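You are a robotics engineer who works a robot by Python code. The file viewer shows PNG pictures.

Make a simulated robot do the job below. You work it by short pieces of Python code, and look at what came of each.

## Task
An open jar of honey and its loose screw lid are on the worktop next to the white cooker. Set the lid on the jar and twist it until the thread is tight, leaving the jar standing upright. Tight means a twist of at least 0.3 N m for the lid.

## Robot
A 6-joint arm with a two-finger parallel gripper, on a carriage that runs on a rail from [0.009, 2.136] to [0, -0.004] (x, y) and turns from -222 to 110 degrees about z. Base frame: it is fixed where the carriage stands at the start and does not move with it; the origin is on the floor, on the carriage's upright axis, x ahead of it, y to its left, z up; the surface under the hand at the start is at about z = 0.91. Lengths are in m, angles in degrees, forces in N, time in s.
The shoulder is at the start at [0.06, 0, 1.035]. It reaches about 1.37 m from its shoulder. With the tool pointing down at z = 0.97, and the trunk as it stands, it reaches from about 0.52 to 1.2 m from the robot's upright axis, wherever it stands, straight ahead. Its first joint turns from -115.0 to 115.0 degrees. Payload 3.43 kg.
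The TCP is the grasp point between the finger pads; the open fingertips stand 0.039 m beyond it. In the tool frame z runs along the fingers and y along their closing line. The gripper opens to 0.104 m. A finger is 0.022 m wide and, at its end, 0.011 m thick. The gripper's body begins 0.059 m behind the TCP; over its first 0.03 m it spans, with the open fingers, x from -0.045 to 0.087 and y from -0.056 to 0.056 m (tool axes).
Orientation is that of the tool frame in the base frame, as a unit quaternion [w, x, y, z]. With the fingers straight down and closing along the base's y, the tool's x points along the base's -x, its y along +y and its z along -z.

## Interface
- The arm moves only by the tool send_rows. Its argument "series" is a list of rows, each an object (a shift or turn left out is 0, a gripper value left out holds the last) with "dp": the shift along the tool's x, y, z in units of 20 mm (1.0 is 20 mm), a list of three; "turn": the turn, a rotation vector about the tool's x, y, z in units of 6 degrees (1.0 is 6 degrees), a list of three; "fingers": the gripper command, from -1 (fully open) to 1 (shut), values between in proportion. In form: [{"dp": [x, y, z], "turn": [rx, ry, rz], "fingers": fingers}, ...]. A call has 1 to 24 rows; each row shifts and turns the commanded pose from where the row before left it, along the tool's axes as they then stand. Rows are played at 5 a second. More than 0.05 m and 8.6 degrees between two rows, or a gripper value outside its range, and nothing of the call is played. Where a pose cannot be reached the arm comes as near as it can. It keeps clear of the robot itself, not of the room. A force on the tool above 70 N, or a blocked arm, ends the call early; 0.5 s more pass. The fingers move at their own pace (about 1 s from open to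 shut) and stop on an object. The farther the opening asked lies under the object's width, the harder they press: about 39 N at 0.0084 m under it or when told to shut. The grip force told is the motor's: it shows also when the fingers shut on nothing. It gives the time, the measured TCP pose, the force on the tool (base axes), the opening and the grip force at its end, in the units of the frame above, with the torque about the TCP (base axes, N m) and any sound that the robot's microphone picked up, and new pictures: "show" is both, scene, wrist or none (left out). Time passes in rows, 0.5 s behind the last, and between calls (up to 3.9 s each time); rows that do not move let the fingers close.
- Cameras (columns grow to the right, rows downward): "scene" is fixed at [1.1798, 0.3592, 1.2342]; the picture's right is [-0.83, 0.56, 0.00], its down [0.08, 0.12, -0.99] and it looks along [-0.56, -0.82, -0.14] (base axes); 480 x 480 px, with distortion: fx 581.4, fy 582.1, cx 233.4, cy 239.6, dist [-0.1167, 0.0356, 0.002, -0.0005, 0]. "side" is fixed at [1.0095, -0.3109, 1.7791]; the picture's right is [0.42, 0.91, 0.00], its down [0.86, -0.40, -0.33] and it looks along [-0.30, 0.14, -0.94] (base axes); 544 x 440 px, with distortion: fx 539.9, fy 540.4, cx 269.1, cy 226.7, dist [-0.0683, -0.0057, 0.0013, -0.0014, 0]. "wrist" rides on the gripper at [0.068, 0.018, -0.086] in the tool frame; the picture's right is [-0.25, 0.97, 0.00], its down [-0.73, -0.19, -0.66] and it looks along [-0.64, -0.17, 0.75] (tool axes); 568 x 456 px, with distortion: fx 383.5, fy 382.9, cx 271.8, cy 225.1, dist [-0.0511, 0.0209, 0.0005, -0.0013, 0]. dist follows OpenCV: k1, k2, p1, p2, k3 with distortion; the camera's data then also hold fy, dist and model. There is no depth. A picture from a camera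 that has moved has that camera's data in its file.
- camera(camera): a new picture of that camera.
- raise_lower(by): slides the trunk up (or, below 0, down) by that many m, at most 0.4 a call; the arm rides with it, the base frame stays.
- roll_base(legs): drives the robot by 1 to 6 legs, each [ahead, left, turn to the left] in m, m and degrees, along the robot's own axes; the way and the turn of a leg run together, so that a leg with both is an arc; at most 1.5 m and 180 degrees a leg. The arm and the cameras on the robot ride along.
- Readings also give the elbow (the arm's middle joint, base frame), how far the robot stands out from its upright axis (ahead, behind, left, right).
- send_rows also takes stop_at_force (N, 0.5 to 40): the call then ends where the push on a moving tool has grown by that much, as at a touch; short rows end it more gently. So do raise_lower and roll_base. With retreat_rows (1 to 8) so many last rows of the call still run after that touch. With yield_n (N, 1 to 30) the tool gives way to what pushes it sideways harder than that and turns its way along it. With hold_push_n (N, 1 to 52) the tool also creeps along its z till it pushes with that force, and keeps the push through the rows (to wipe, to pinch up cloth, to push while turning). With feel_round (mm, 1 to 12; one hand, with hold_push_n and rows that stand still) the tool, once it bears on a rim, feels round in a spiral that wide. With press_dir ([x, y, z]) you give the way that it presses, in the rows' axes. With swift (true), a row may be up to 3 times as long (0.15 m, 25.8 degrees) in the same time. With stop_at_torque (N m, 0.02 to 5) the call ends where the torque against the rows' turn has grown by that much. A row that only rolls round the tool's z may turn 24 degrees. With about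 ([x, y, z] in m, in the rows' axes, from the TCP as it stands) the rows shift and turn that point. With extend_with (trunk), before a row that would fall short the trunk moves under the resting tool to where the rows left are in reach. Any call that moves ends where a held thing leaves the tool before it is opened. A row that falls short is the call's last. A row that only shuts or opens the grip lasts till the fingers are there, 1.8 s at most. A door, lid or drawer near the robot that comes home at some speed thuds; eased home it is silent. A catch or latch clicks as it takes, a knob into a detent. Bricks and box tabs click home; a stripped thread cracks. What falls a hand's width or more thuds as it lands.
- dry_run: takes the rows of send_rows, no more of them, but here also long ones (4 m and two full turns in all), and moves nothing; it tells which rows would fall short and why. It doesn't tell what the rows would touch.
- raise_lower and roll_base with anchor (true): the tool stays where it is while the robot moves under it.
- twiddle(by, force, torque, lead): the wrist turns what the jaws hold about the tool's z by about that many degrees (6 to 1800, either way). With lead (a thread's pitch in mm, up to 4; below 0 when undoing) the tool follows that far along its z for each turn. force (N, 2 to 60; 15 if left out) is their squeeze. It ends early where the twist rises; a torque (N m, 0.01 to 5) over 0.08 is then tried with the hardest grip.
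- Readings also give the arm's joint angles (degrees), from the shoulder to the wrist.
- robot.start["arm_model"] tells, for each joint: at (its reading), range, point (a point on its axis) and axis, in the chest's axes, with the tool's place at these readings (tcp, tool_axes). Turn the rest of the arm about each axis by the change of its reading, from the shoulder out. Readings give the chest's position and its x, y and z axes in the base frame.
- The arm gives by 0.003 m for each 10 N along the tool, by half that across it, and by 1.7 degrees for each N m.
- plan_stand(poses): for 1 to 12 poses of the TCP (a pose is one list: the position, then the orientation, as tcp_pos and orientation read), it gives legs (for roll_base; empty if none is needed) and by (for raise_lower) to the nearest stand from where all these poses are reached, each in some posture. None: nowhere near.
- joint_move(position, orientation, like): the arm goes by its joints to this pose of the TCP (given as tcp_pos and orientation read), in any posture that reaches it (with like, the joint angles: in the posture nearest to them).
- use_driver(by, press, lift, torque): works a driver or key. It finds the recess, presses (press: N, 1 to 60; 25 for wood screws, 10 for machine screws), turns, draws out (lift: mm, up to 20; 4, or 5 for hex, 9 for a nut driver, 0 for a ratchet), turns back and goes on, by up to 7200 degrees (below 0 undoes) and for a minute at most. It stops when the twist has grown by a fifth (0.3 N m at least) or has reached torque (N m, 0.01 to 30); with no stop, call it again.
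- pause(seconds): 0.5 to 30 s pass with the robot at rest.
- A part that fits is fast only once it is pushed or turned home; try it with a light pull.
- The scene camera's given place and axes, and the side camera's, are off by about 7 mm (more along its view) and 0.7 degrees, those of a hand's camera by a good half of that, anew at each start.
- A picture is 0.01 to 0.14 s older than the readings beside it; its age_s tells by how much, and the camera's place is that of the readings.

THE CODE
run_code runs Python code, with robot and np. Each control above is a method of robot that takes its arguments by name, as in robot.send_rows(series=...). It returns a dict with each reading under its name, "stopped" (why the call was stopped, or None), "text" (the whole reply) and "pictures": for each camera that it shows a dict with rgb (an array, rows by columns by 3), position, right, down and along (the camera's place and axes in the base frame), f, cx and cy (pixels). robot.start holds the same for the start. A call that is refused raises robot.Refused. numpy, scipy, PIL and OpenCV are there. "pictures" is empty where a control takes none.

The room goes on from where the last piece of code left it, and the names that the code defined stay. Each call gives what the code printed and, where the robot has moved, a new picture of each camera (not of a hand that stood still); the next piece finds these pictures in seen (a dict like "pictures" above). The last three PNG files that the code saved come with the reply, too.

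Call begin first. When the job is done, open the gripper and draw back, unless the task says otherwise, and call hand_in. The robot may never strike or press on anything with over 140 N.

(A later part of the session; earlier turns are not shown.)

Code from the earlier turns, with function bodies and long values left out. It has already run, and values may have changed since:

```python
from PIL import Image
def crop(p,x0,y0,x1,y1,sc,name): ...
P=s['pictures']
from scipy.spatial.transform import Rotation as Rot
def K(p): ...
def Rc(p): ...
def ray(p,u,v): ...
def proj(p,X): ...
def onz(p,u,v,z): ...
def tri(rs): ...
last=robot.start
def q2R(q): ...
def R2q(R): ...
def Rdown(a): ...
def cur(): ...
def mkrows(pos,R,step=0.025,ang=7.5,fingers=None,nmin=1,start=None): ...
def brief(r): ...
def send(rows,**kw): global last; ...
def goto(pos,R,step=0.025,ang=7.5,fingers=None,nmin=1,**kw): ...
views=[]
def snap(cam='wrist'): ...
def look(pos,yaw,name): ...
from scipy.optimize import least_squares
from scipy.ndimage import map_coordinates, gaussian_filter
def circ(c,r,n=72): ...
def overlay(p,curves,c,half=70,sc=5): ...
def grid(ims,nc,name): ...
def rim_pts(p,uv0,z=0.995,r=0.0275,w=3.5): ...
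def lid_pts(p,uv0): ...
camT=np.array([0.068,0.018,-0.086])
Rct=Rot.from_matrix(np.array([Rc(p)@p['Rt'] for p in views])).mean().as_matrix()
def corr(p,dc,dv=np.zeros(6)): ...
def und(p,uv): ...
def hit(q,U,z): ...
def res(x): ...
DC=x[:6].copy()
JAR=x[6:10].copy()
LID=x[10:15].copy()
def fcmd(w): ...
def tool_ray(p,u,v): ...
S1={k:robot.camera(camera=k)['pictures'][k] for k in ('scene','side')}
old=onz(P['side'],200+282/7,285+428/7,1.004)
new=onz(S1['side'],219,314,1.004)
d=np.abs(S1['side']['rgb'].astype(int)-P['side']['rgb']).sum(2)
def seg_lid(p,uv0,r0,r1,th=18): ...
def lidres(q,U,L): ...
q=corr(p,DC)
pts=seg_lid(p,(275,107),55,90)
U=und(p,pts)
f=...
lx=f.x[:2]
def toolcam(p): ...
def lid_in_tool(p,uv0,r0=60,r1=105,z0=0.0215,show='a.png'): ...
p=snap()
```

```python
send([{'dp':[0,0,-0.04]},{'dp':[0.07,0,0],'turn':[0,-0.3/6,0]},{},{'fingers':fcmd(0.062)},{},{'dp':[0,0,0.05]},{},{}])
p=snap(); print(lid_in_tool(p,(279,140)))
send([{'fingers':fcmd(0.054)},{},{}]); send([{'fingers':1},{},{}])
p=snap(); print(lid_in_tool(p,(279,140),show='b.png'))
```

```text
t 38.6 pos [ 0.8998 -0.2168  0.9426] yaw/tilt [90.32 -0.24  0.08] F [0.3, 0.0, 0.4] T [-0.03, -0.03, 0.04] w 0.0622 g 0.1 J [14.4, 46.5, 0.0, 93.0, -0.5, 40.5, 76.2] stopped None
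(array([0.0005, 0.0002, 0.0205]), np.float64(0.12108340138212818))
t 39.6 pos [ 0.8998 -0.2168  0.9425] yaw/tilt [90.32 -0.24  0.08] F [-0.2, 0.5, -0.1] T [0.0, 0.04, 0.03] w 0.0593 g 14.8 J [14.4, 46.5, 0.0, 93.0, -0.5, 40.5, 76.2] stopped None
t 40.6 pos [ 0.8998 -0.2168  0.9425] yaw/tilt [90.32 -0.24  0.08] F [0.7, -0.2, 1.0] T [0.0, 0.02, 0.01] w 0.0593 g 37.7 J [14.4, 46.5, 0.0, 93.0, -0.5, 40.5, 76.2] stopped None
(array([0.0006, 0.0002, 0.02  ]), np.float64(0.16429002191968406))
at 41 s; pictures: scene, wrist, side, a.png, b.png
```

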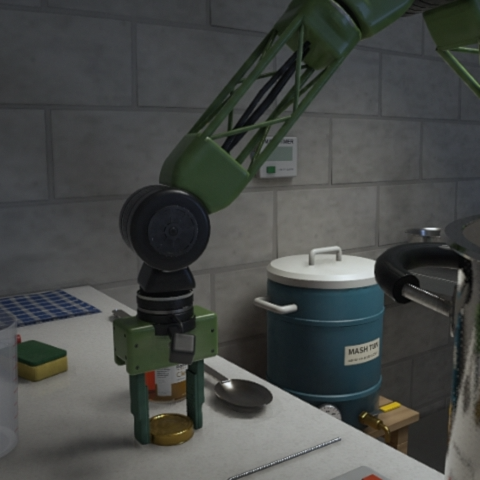

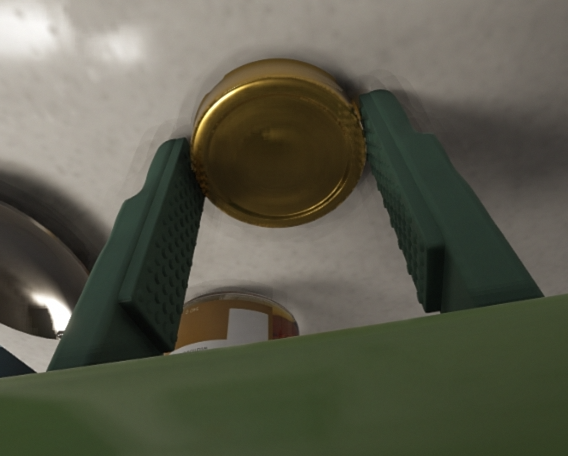

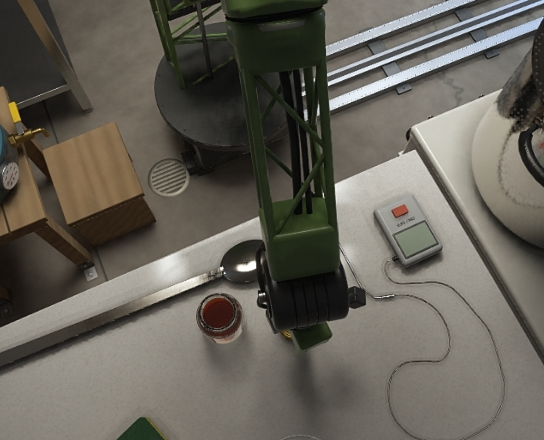

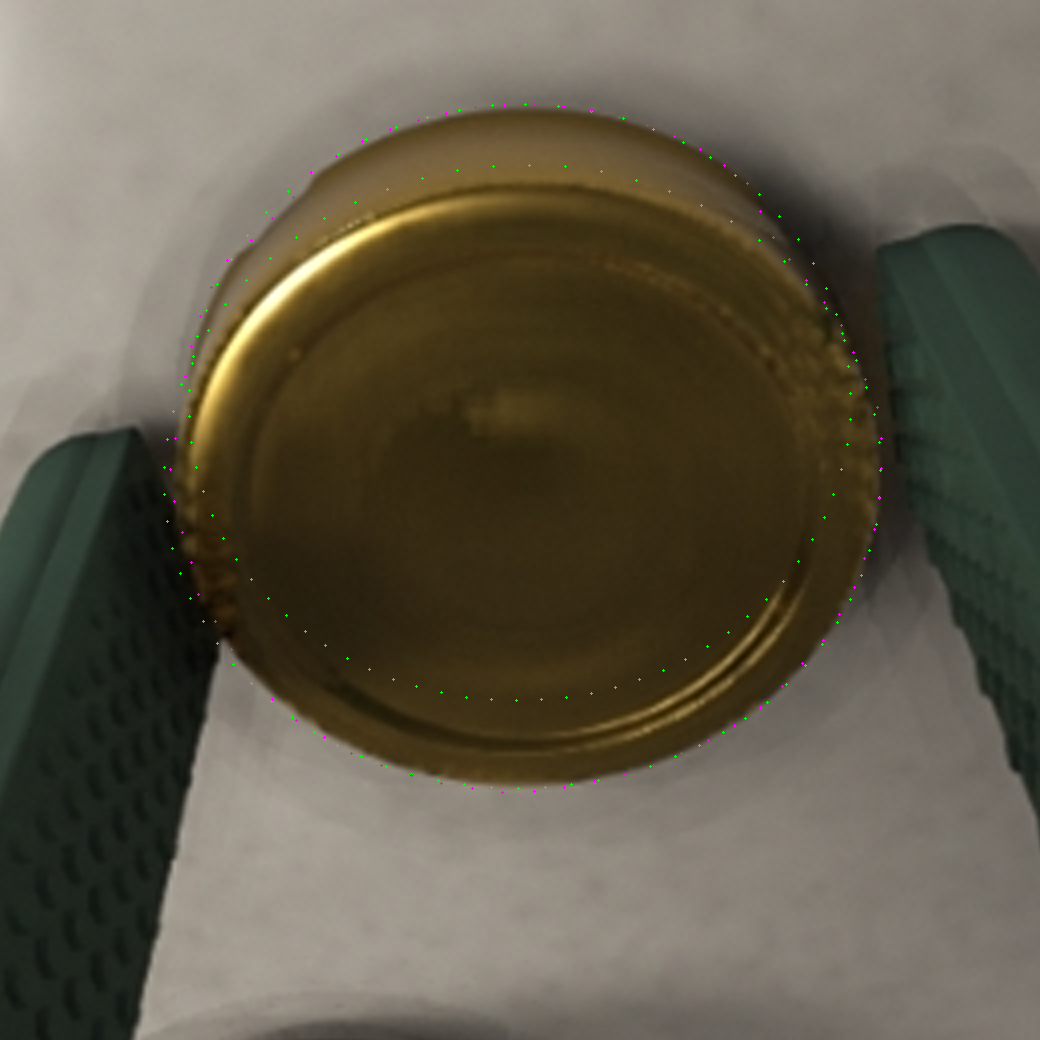

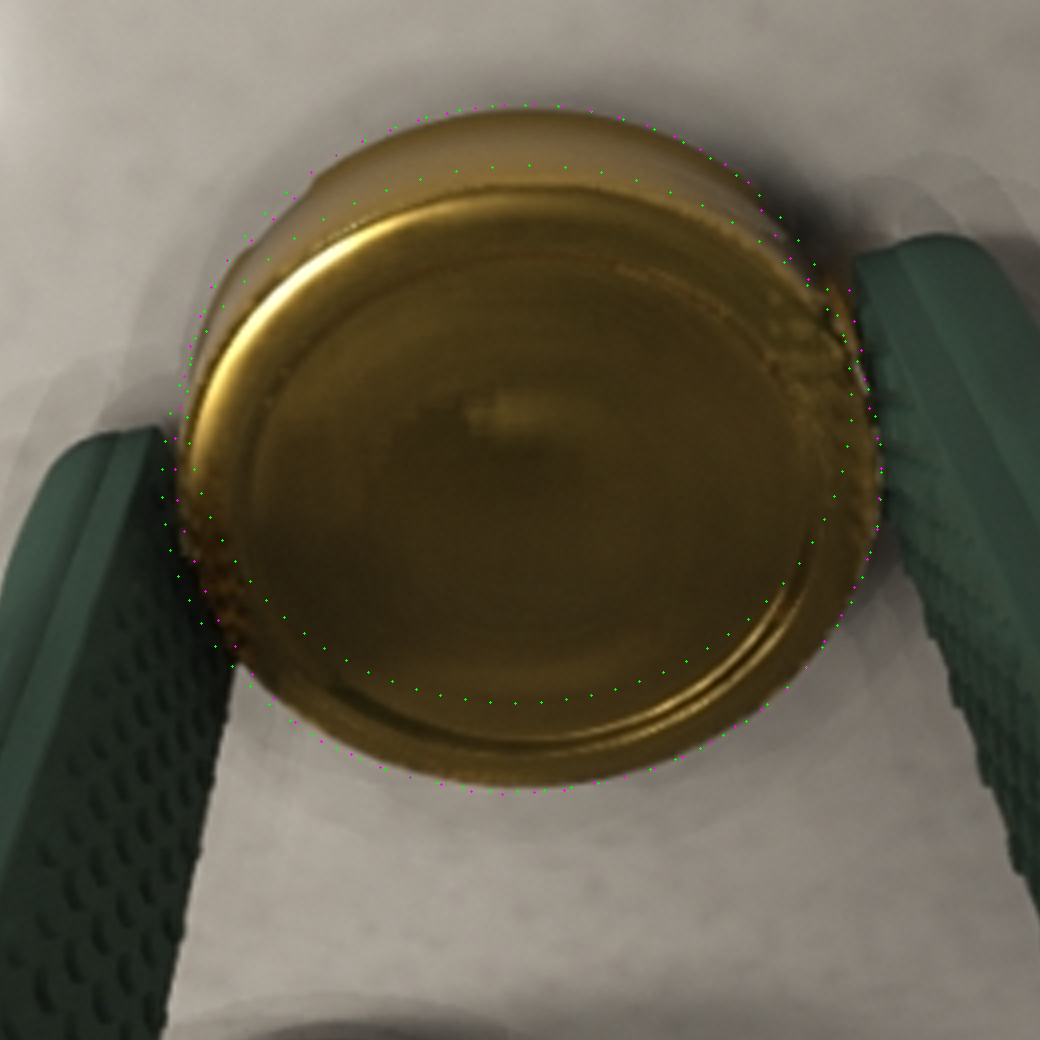

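```python
goto([0.8998,-0.2168,0.96],Rdown(90),step=0.006)
goto([0.8998,-0.2168,1.09],Rdown(90),step=0.02)
Jn=np.array([0.852,-0.3215,JAR[2]])
def viewpos(yaw,z,uv=(305,275)):
    q=toolcam(views[0]); o,d=ray(q,*uv); R=Rdown(yaw); o=R@o+[0,0,z]; d=R@d; h=o+d*(Jn[2]-o[2])/d[2]; return np.r_[Jn[:2]-h[:2],z]
nv=[]
for yaw,nm in ((120,'a.png'),(30,'b.png'),(-60,'c.png')):
    pos=viewpos(yaw,1.10); print(pos, robot.dry_run(series=mkrows(pos,Rdown(yaw)))['text'])
    nv.append(look(pos,yaw,nm))
```

```text
t 41.7 pos [ 0.8994 -0.2166  0.9601] yaw/tilt [89.84  0.08 -0.08] F [-0.4, -0.4, -1.2] T [0.01, 0.01, 0.02] w 0.0593 g 37.9 J [14.5, 45.5, 0.0, 92.6, 0.2, 42.0, 75.2] stopped None
t 43.5 pos [ 0.8973 -0.2175  1.0923] yaw/tilt [89.84  0.08 -0.08] F [-0.3, -0.2, 0.3] T [-0.02, -0.01, -0.03] w 0.0593 g 37.5 J [14.5, 38.9, 0.0, 87.8, 0.1, 53.4, 75.3] stopped None
[ 0.934  -0.2054  1.1   ] every row is in reach
t 45.0 pos [ 0.9343 -0.2053  1.098 ] yaw/tilt [120.25   0.     0.  ] F [0.5, -0.6, 0.6] T [0.02, 0.05, 0.0] w 0.0593 g 37.9 J [13.2, 41.1, 0.0, 82.0, 0.0, 56.9, 107.1] stopped None
[ 0.7359 -0.2395  1.1   ] every row is in reach
t 48.5 pos [ 0.738 -0.239  1.102] yaw/tilt [29.91  0.08  0.14] F [0.3, -0.4, 0.3] T [0.01, 0.03, 0.02] w 0.0593 g 37.1 J [19.4, 28.5, 0.0, 108.1, -0.2, 43.5, 10.7] stopped None
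[ 0.77   -0.4376  1.1   ] would fall short: row 2, 3, 4, 5, 6, 7, 8, 9, 10, 11, 12 (row 2: the arm would meet the robot's body; short by 0.007 m and 3.0 degrees; no clear posture reaches the last pose from here; with extend_with the robot looks for a place from which the rows are in reach)
t 49.6 pos [ 0.7423 -0.2639  1.1027] yaw/tilt [18.42  0.23  0.04] F [0.6, 0.5, 0.0] T [0.0, -0.04, 0.0] w 0.0593 g 37.8 J [21.2, 29.4, 0.0, 106.3, -0.1, 44.5, -2.7] stopped None
at 50 s; pictures: scene, wrist, side, a.png, b.png, c.png
```

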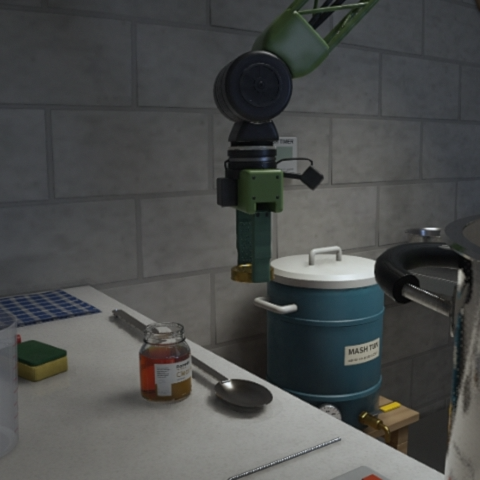

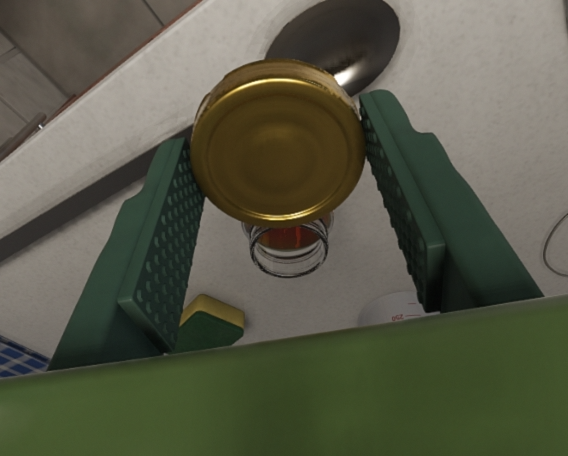

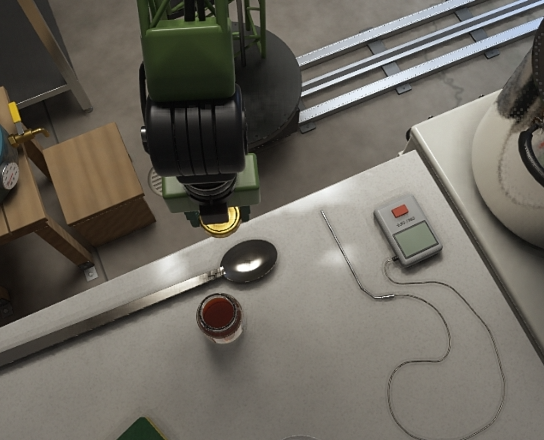

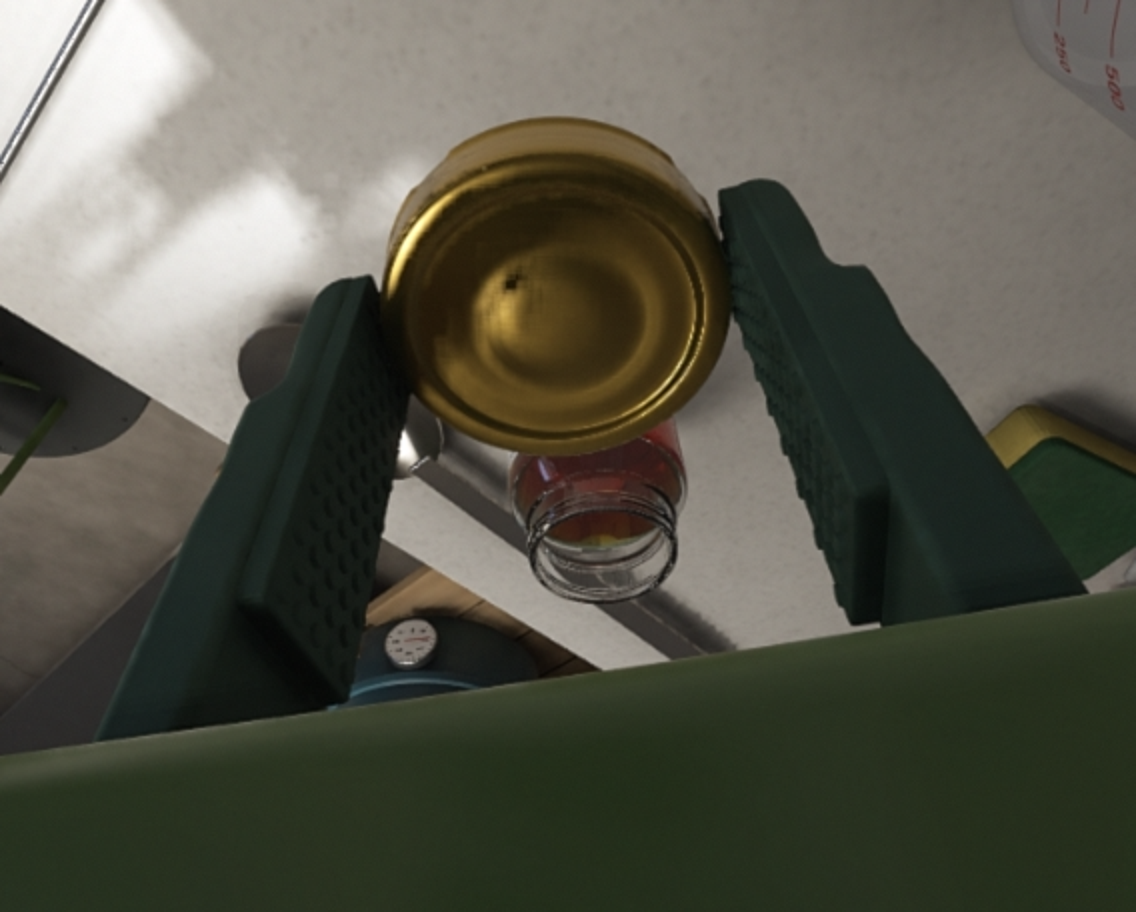

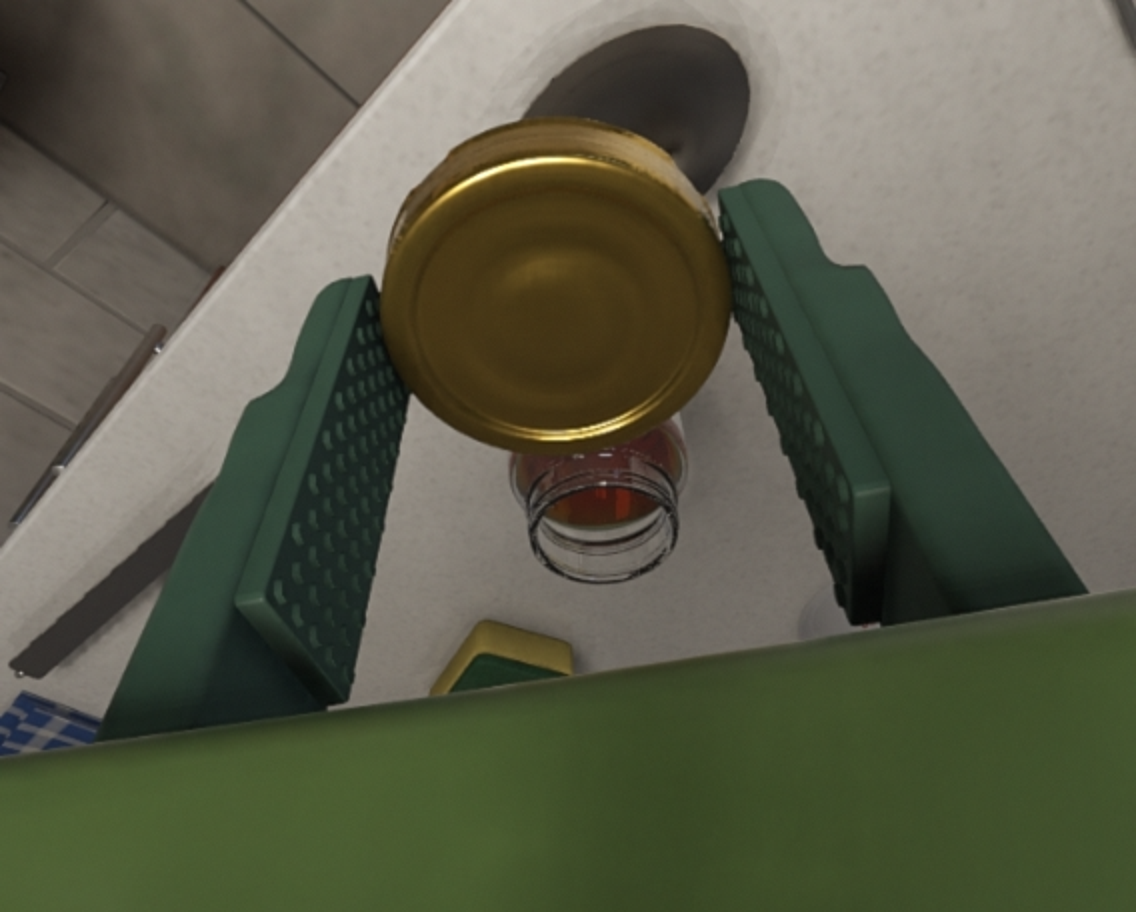

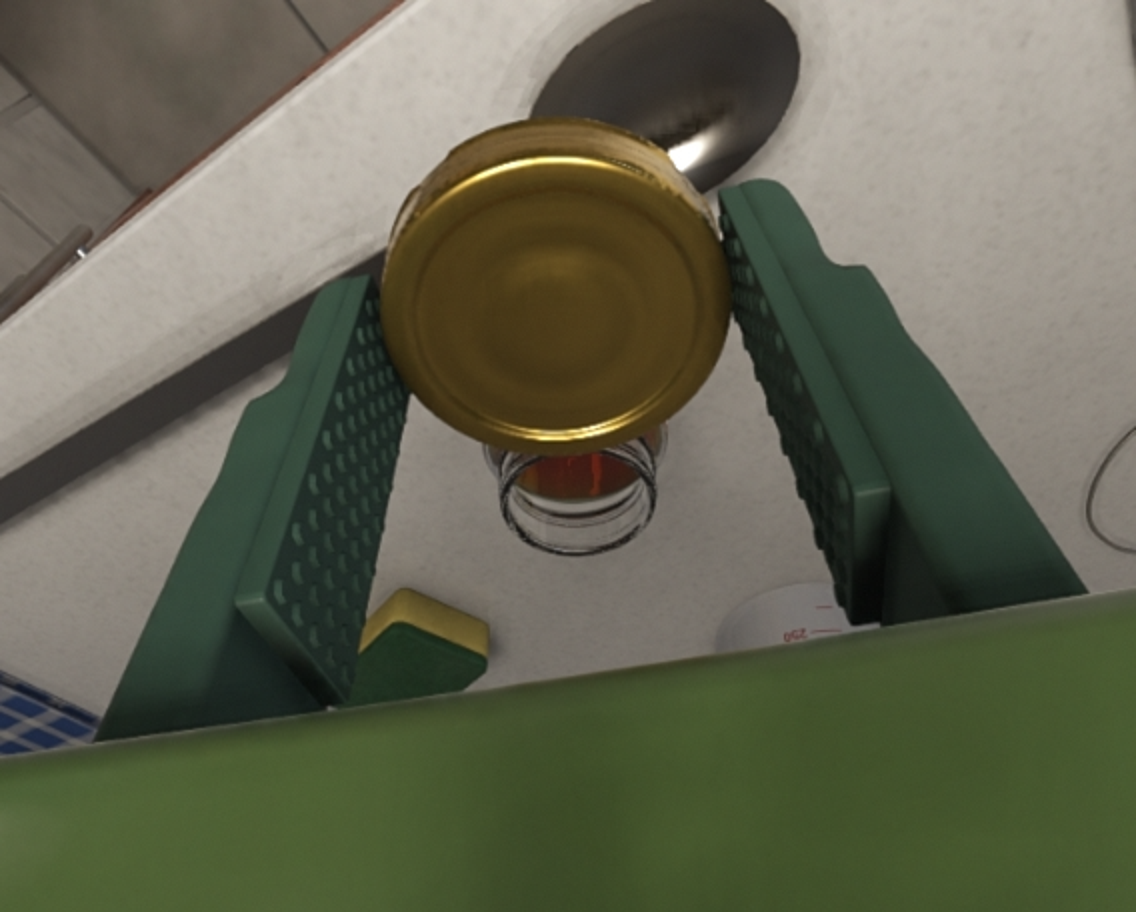

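```python
def fit_jar(vs,uvs,fixz=True,name='a.png'):
    pts=[rim_pts(corr(p,DC),np.array(uv)-0.25,z=JAR[2],r=JAR[3]) for p,uv in zip(vs,uvs)]
    qs=[corr(p,DC) for p in vs]; Us=[und(p,t) for p,t in zip(vs,pts)]
    def one(idx,fz):
        f=lambda x:np.concatenate([(np.linalg.norm(hit(qs[i],Us[i],JAR[2] if fz else x[2])-x[:2],axis=1)-JAR[3])*1000 for i in idx])
        return least_squares(f,Jn,loss='cauchy',f_scale=0.4,x_scale=0.001).x
    for i in range(len(vs)): print('view',i,one([i],True),one([i],False))
    x=one(range(len(vs)),True); print('all',x,one(range(len(vs)),False))
    grid([overlay(q,[circ(x,JAR[3]),t],x,60,4) for q,t in zip(qs,pts)],len(vs),name); return x
Jn=fit_jar(nv,[(603/2,553/2),(603/2,533/2),(578/2,500/2)])
poses=[[Jn[0],Jn[1],z]+R2q(Rdown(a)) for z,a in ((1.10,0),(1.02,0),(1.02,120),(1.02,-120))]
print(robot.plan_stand(poses=poses)['text'])
```

```text
view 0 [ 0.8488 -0.3215  1.0039] [ 0.8474 -0.3231  1.0022]
view 1 [ 0.8491 -0.3207  1.0039] [ 0.8505 -0.3219  1.0022]
view 2 [ 0.8483 -0.3206  1.0039] [ 0.8493 -0.3211  1.0028]
all [ 0.8488 -0.321   1.0039] [ 0.8488 -0.321   1.0038]
legs: [[0.0, 0.0, -15.0]]
by: 0.0
at 50 s; pictures: scene, wrist, side, a.png
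```

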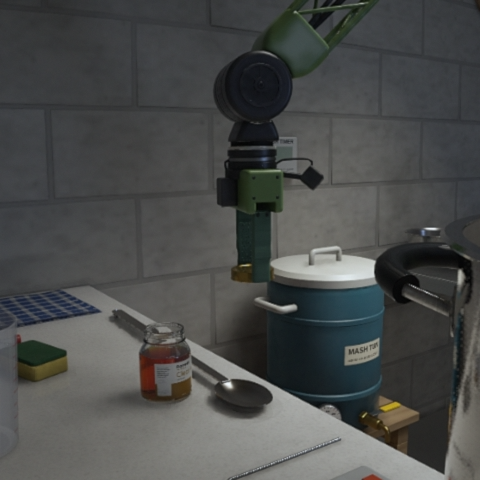

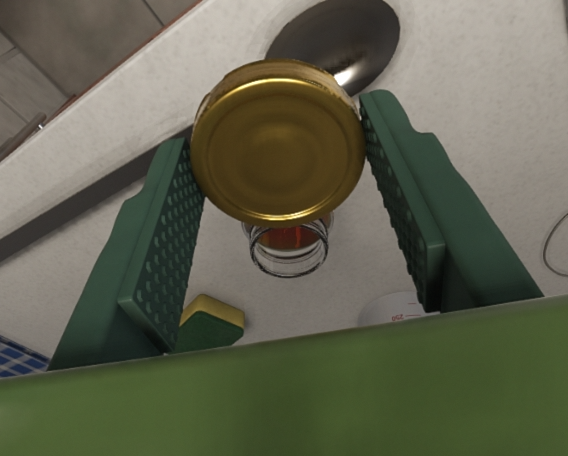

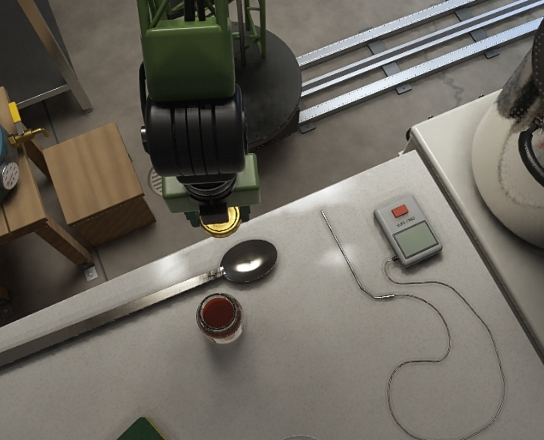

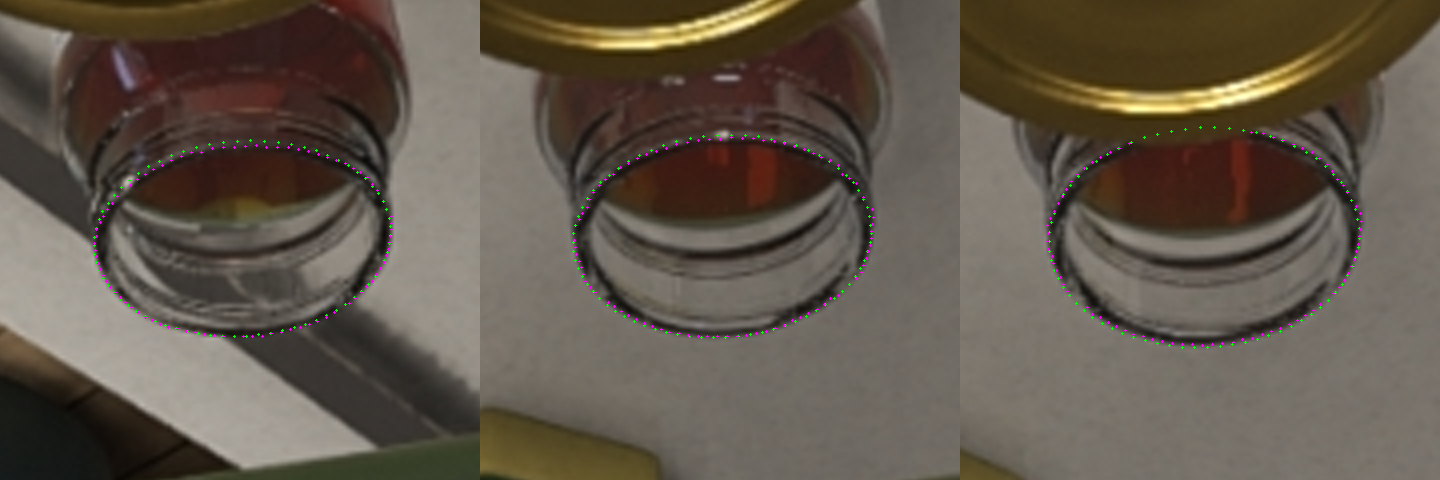

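```python
goto([0.76,-0.22,1.12],Rdown(30))
last=robot.roll_base(legs=[[0,0,-15]],anchor=True); print(last['text'])
```

```text
t 51.2 pos [ 0.7597 -0.2218  1.1183] yaw/tilt [29.91 -0.11 -0.03] F [0.7, 0.4, 0.4] T [0.0, 0.02, 0.02] w 0.0593 g 37.1 J [17.5, 28.6, 0.0, 105.5, -0.1, 45.9, 12.4] stopped None
time_s: 53.9
tcp_pos: [0.7598, -0.2243, 1.1169]
orientation: [-0.001, 0.261, 0.965, 0.001]
wrist_force: [0.5, 0.1, 0.0]
wrist_torque: [-0.01, 0.01, 0.04]
width: 0.0593
grip_force: 37.8
joint angles: [1.3, 28.5, 0.0, 105.6, 0.1, 46.0, 13.6]
elbow: [0.413, -0.1203, 1.6197]
trunk travel left (down, up): [-0.65, 0.34]
robot x, y, heading: [-0.0022, -0.0018, -15.3]
stands out: [0.852, 0.743, 2.32, 0.261]
chest position: [-0.0002, 0.0009, 1.0354]
chest axes: [[0.9648, -0.263, -0.0001], [0.263, 0.9648, 0.0], [0.0001, 0.0, 1.0]]
at 54 s; pictures: scene, wrist, side
```

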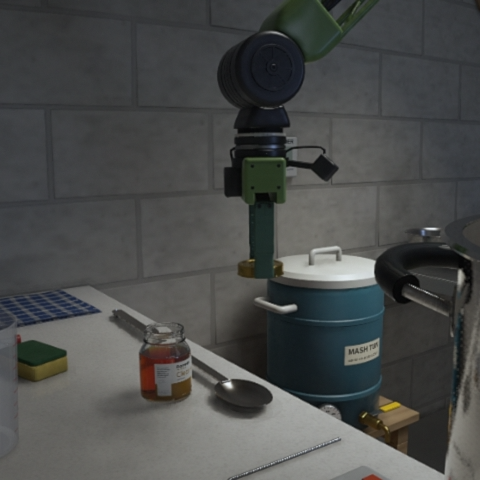

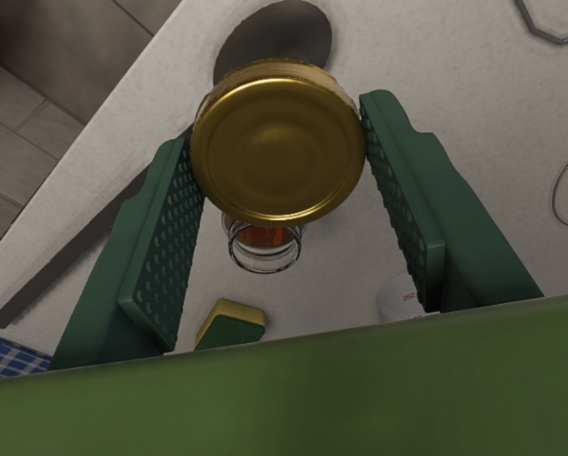

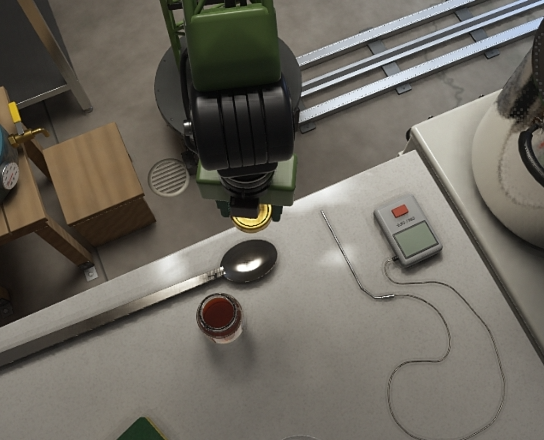

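```python
nv2=[]
for yaw in (30,-55,-135):
    pos=viewpos(yaw,1.075,(305,275)); t=robot.dry_run(series=mkrows(pos,Rdown(yaw)))['text']; print(pos,t)
    if 'every row' not in t: break
    nv2.append(look(pos,yaw,'b.png'))
uvs=[]
for p in nv2:
    C=proj(corr(p,DC),circ(Jn,JAR[3])); uvs.append((C.max(0)+C.min(0))/2+0.25)
J2=fit_jar(nv2,uvs)
```

```text
[ 0.7554 -0.2563  1.075 ] every row is in reach
t 55.0 pos [ 0.753  -0.2556  1.0773] yaw/tilt [30.27  0.14 -0.08] F [-0.4, 0.1, -0.1] T [-0.01, 0.01, 0.03] w 0.0593 g 37.7 J [3.8, 31.0, 0.0, 107.1, 0.2, 42.1, 11.2] stopped None
[ 0.7763 -0.4085  1.075 ] every row is in reach
t 58.3 pos [ 0.7795 -0.4091  1.0742] yaw/tilt [-55.18   0.21   0.15] F [-0.5, -0.4, 0.2] T [0.0, -0.05, 0.01] w 0.0593 g 37.5 J [13.2, 36.6, 0.0, 95.5, -0.3, 47.8, -83.5] stopped None
[ 0.9224 -0.4076  1.075 ] every row is in reach
t 61.4 pos [ 0.9207 -0.4073  1.0733] yaw/tilt [-134.82   -0.04    0.11] F [-0.3, 0.5, 0.7] T [0.0, 0.0, 0.01] w 0.0593 g 37.6 J [9.2, 45.9, 0.0, 74.5, 0.2, 59.6, -159.5] stopped None
view 0 [ 0.8495 -0.3227  1.0039] [ 0.8494 -0.3227  1.0039]
view 1 [ 0.8497 -0.322   1.0039] [ 0.8502 -0.3215  1.0033]
view 2 [ 0.8494 -0.3229  1.0039] [ 0.8483 -0.3211  1.0017]
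all [ 0.8495 -0.3226  1.0039] [ 0.8495 -0.3226  1.004 ]
at 62 s; pictures: scene, wrist, side, b.png, a.png
```

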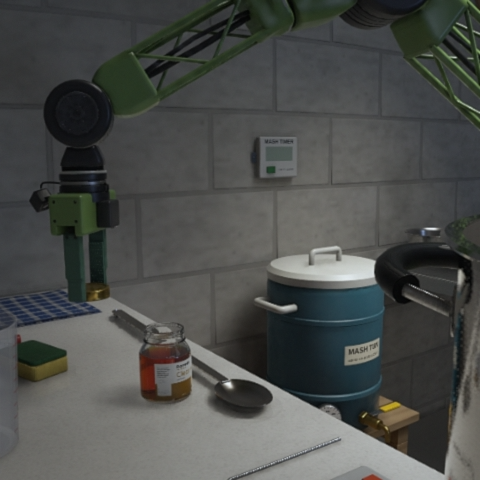

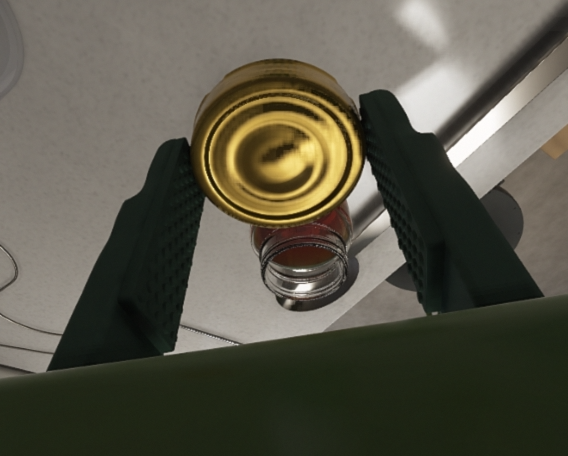

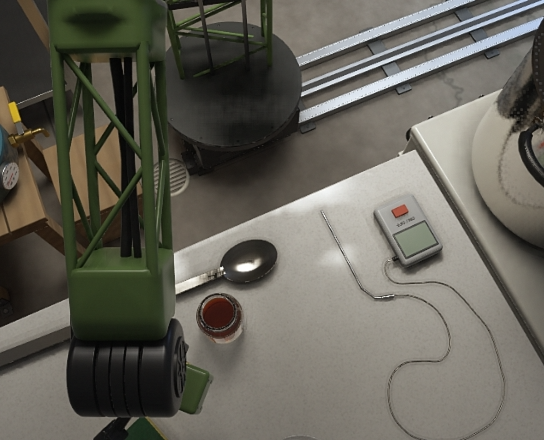

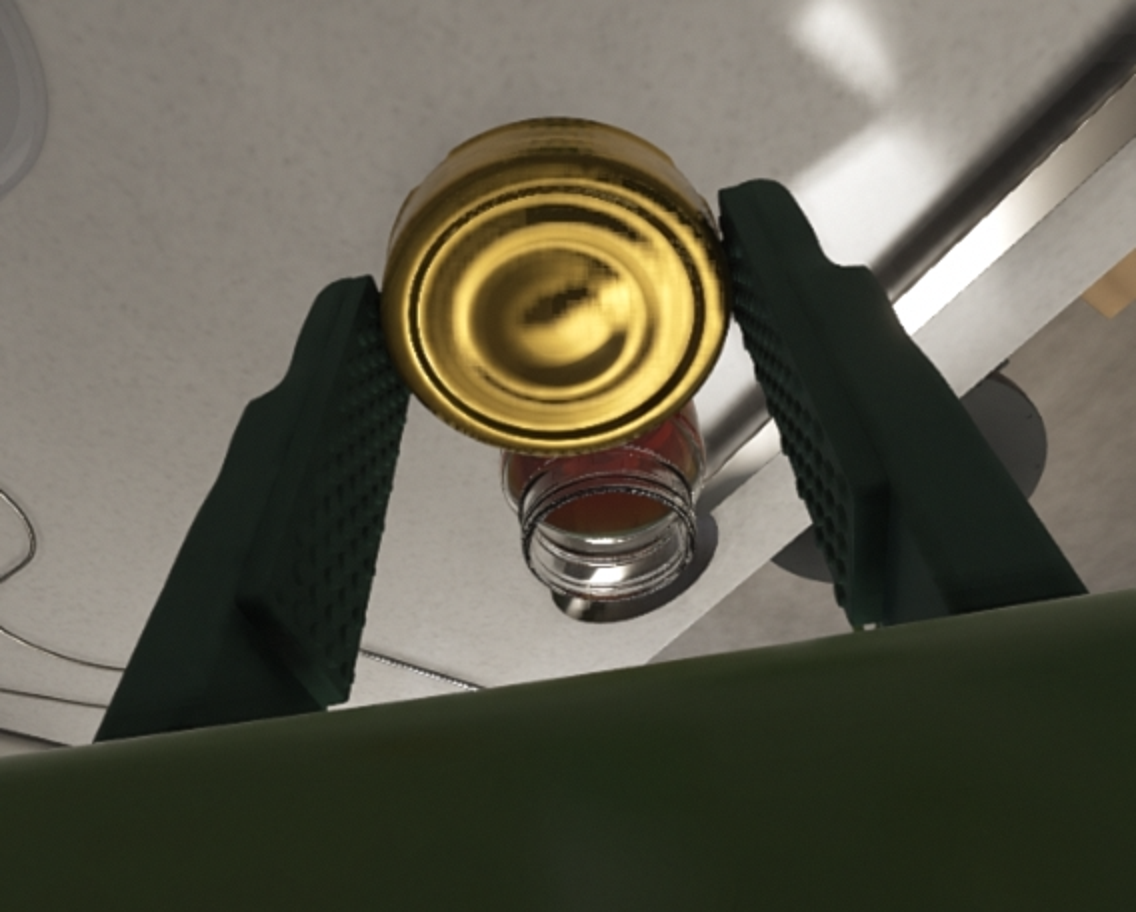

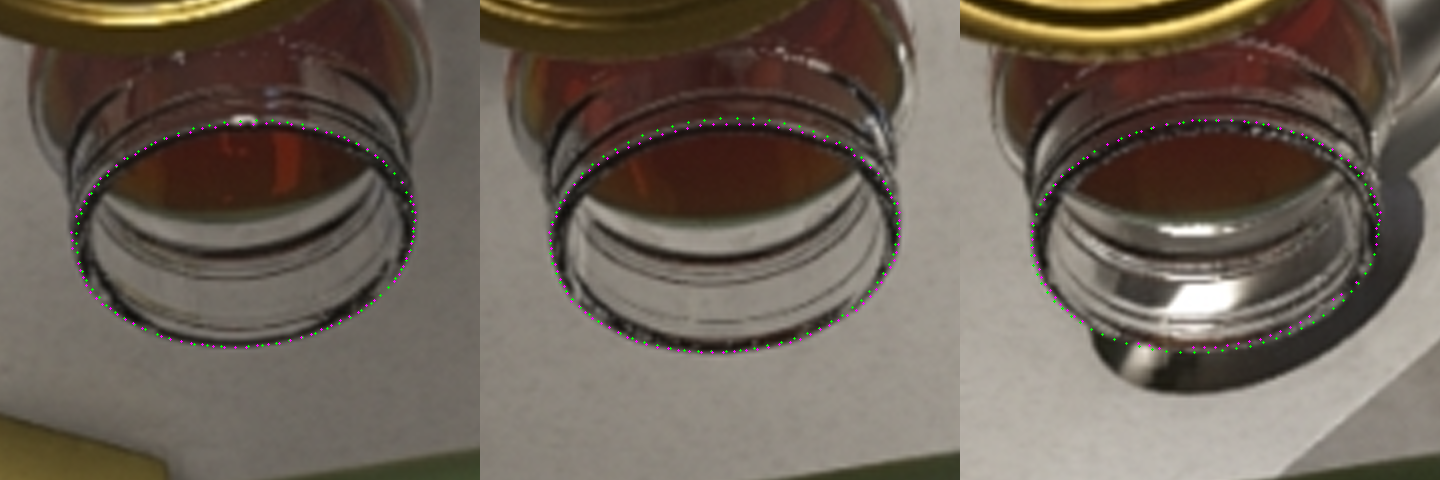

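```python
Jn=J2.copy(); LT=np.array([0.0005,0.0002,0.0])
YAW=-135
def over(z,yaw=None):
    R=Rdown(YAW if yaw is None else yaw); return np.r_[(Jn-R@LT)[:2],z],R
goto(*over(1.07),step=0.015)
goto(*over(1.046),step=0.006)
last=robot.pause(seconds=1); brief(last)
p=snap(); q=corr(p,DC); print(q['tcp2'],p['tcp'],over(1.046)[0])
Image.fromarray(p['rgb']).resize((1136,912),Image.BICUBIC).save('a.png')
sc=robot.camera(camera='scene')['pictures']['scene']; crop(sc,115,280,215,410,8,'b.png')
```

```text
t 63.9 pos [ 0.8502 -0.3225  1.0715] yaw/tilt [-135.44   -0.04    0.11] F [-0.8, -0.2, 0.4] T [0.0, -0.01, 0.02] w 0.0593 g 37.4 J [6.0, 38.6, 0.0, 91.2, 0.2, 50.1, -156.8] stopped None
t 65.3 pos [ 0.8509 -0.3222  1.047 ] yaw/tilt [-135.08   -0.15    0.06] F [-0.2, -0.3, 0.5] T [0.05, 0.0, -0.02] w 0.0593 g 37.9 J [5.9, 39.8, 0.0, 92.4, 0.2, 47.9, -156.3] stopped None
t 66.3 pos [ 0.8509 -0.3223  1.0467] yaw/tilt [-135.08   -0.15    0.06] F [-0.7, 0.2, -0.3] T [0.0, 0.01, -0.01] w 0.0593 g 38.2 J [5.9, 39.8, 0.0, 92.4, 0.2, 47.8, -156.3] stopped None
[ 0.8507 -0.3225  1.0466] [ 0.8509 -0.3223  1.0467] [ 0.8493 -0.3221  1.046 ]
at 66 s; pictures: scene, wrist, side, a.png, b.png
```

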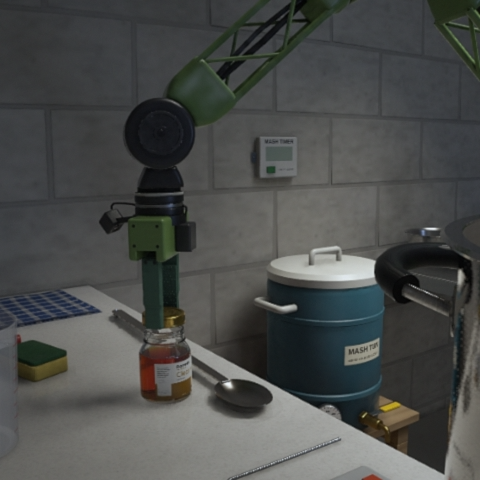

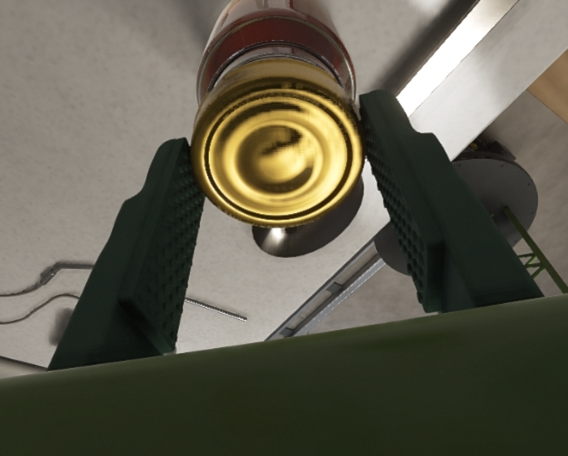

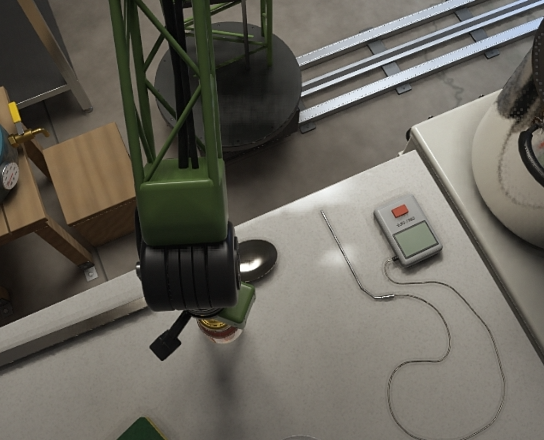

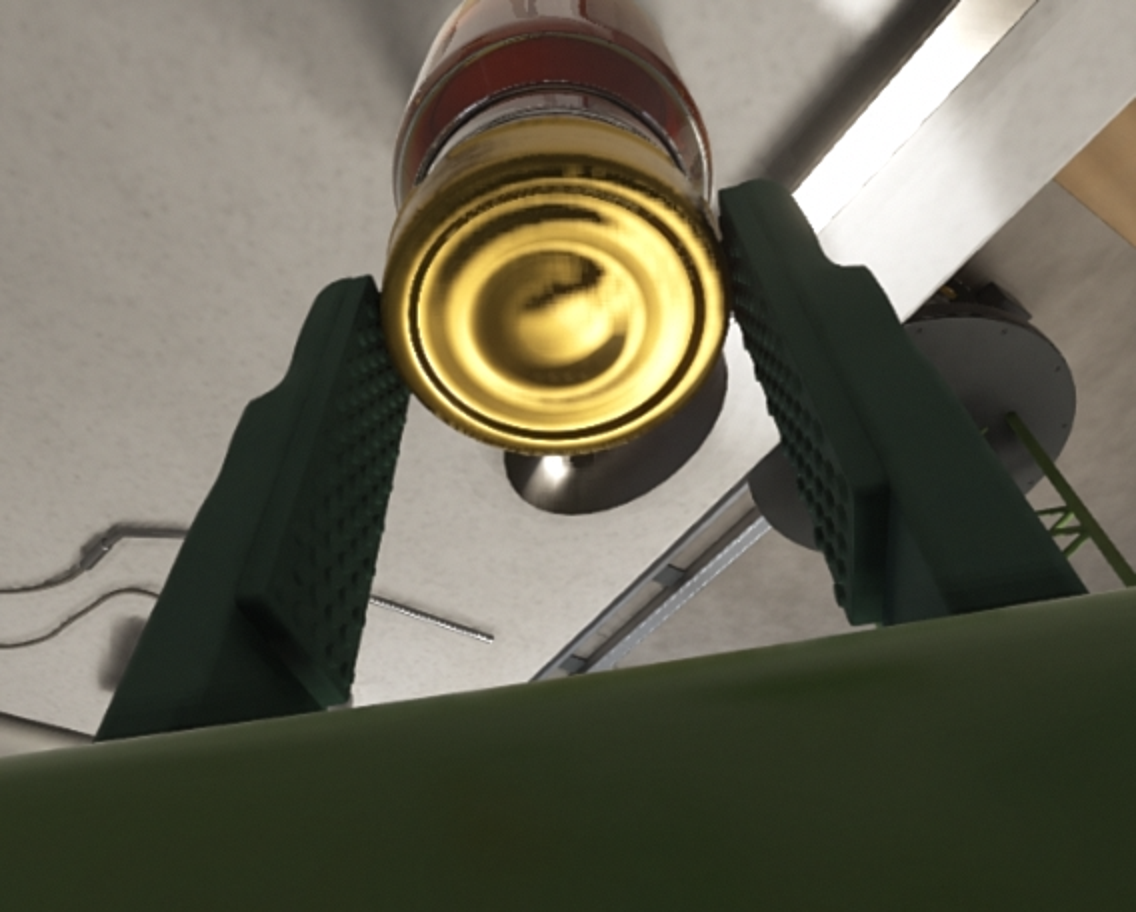

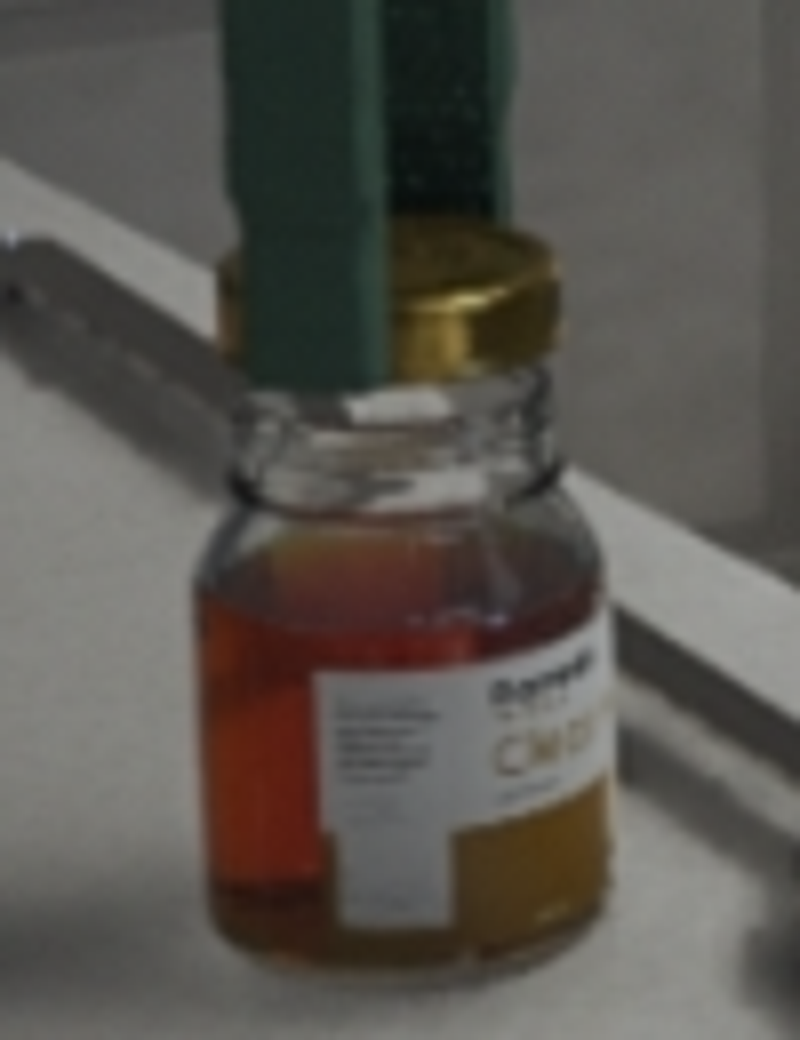

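```python
p0,R=cur(); send([{'dp':(R.T@np.array([-0.0007,0,0])/0.02).tolist()},{'dp':[0,0,0.1]},{'dp':[0,0,0.1]}])
send([{'dp':[0,0,0.04]}]*24,stop_at_force=4); print(last['text'])
def pics(n1='a.png',n2='b.png'):
    p=snap(); Image.fromarray(p['rgb'][:260,120:440]).resize((1280,1040),Image.BICUBIC).save(n1)
    sc=robot.camera(camera='scene')['pictures']['scene']; crop(sc,115,280,215,410,8,n2); return p,sc
pics();
```

```text
t 67.2 pos [ 0.8483 -0.3223  1.0419] yaw/tilt [-135.08   -0.15    0.06] F [1.1, 0.6, -1.0] T [-0.01, 0.01, -0.04] w 0.0593 g 37.5 J [6.0, 40.0, 0.0, 92.7, 0.2, 47.4, -156.3] stopped None
t 70.6 pos [ 0.8495 -0.322   1.0321] yaw/tilt [-135.08   -0.15    0.06] F [0.5, -1.1, -0.1] T [0.0, -0.01, 0.0] w 0.0593 g 37.8 J [5.9, 40.5, 0.0, 93.1, 0.2, 46.4, -156.3] stopped stopped in row 15: the force on the tool changed by as much as was asked; the commanded pose now lies on the row's line, as far along as the tool got
time_s: 70.6
tcp_pos: [0.8495, -0.322, 1.0321]
orientation: [-0.001, 0.924, -0.382, -0.001]
wrist_force: [0.5, -1.1, -0.1]
wrist_torque: [0.0, -0.01, 0.0]
width: 0.0593
grip_force: 37.8
joint angles: [5.9, 40.5, 0.0, 93.1, 0.2, 46.4, -156.3]
elbow: [0.5098, -0.1879, 1.5277]
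joints allow a turn about the tool's z of: [320.0, -10.0]
trunk travel left (down, up): [-0.65, 0.34]
robot x, y, heading: [-0.0022, -0.0018, -15.3]
stands out: [0.979, 0.743, 2.32, 0.261]
chest position: [-0.0003, 0.0009, 1.0354]
chest axes: [[0.9648, -0.2629, -0.0001], [0.2629, 0.9648, 0.0], [0.0001, 0.0, 1.0]]
stopped in row 15: the force on the tool changed by as much as was asked; the commanded pose now lies on the row's line, as far along as the tool got
at 71 s; pictures: scene, wrist, side, a.png, b.png
```

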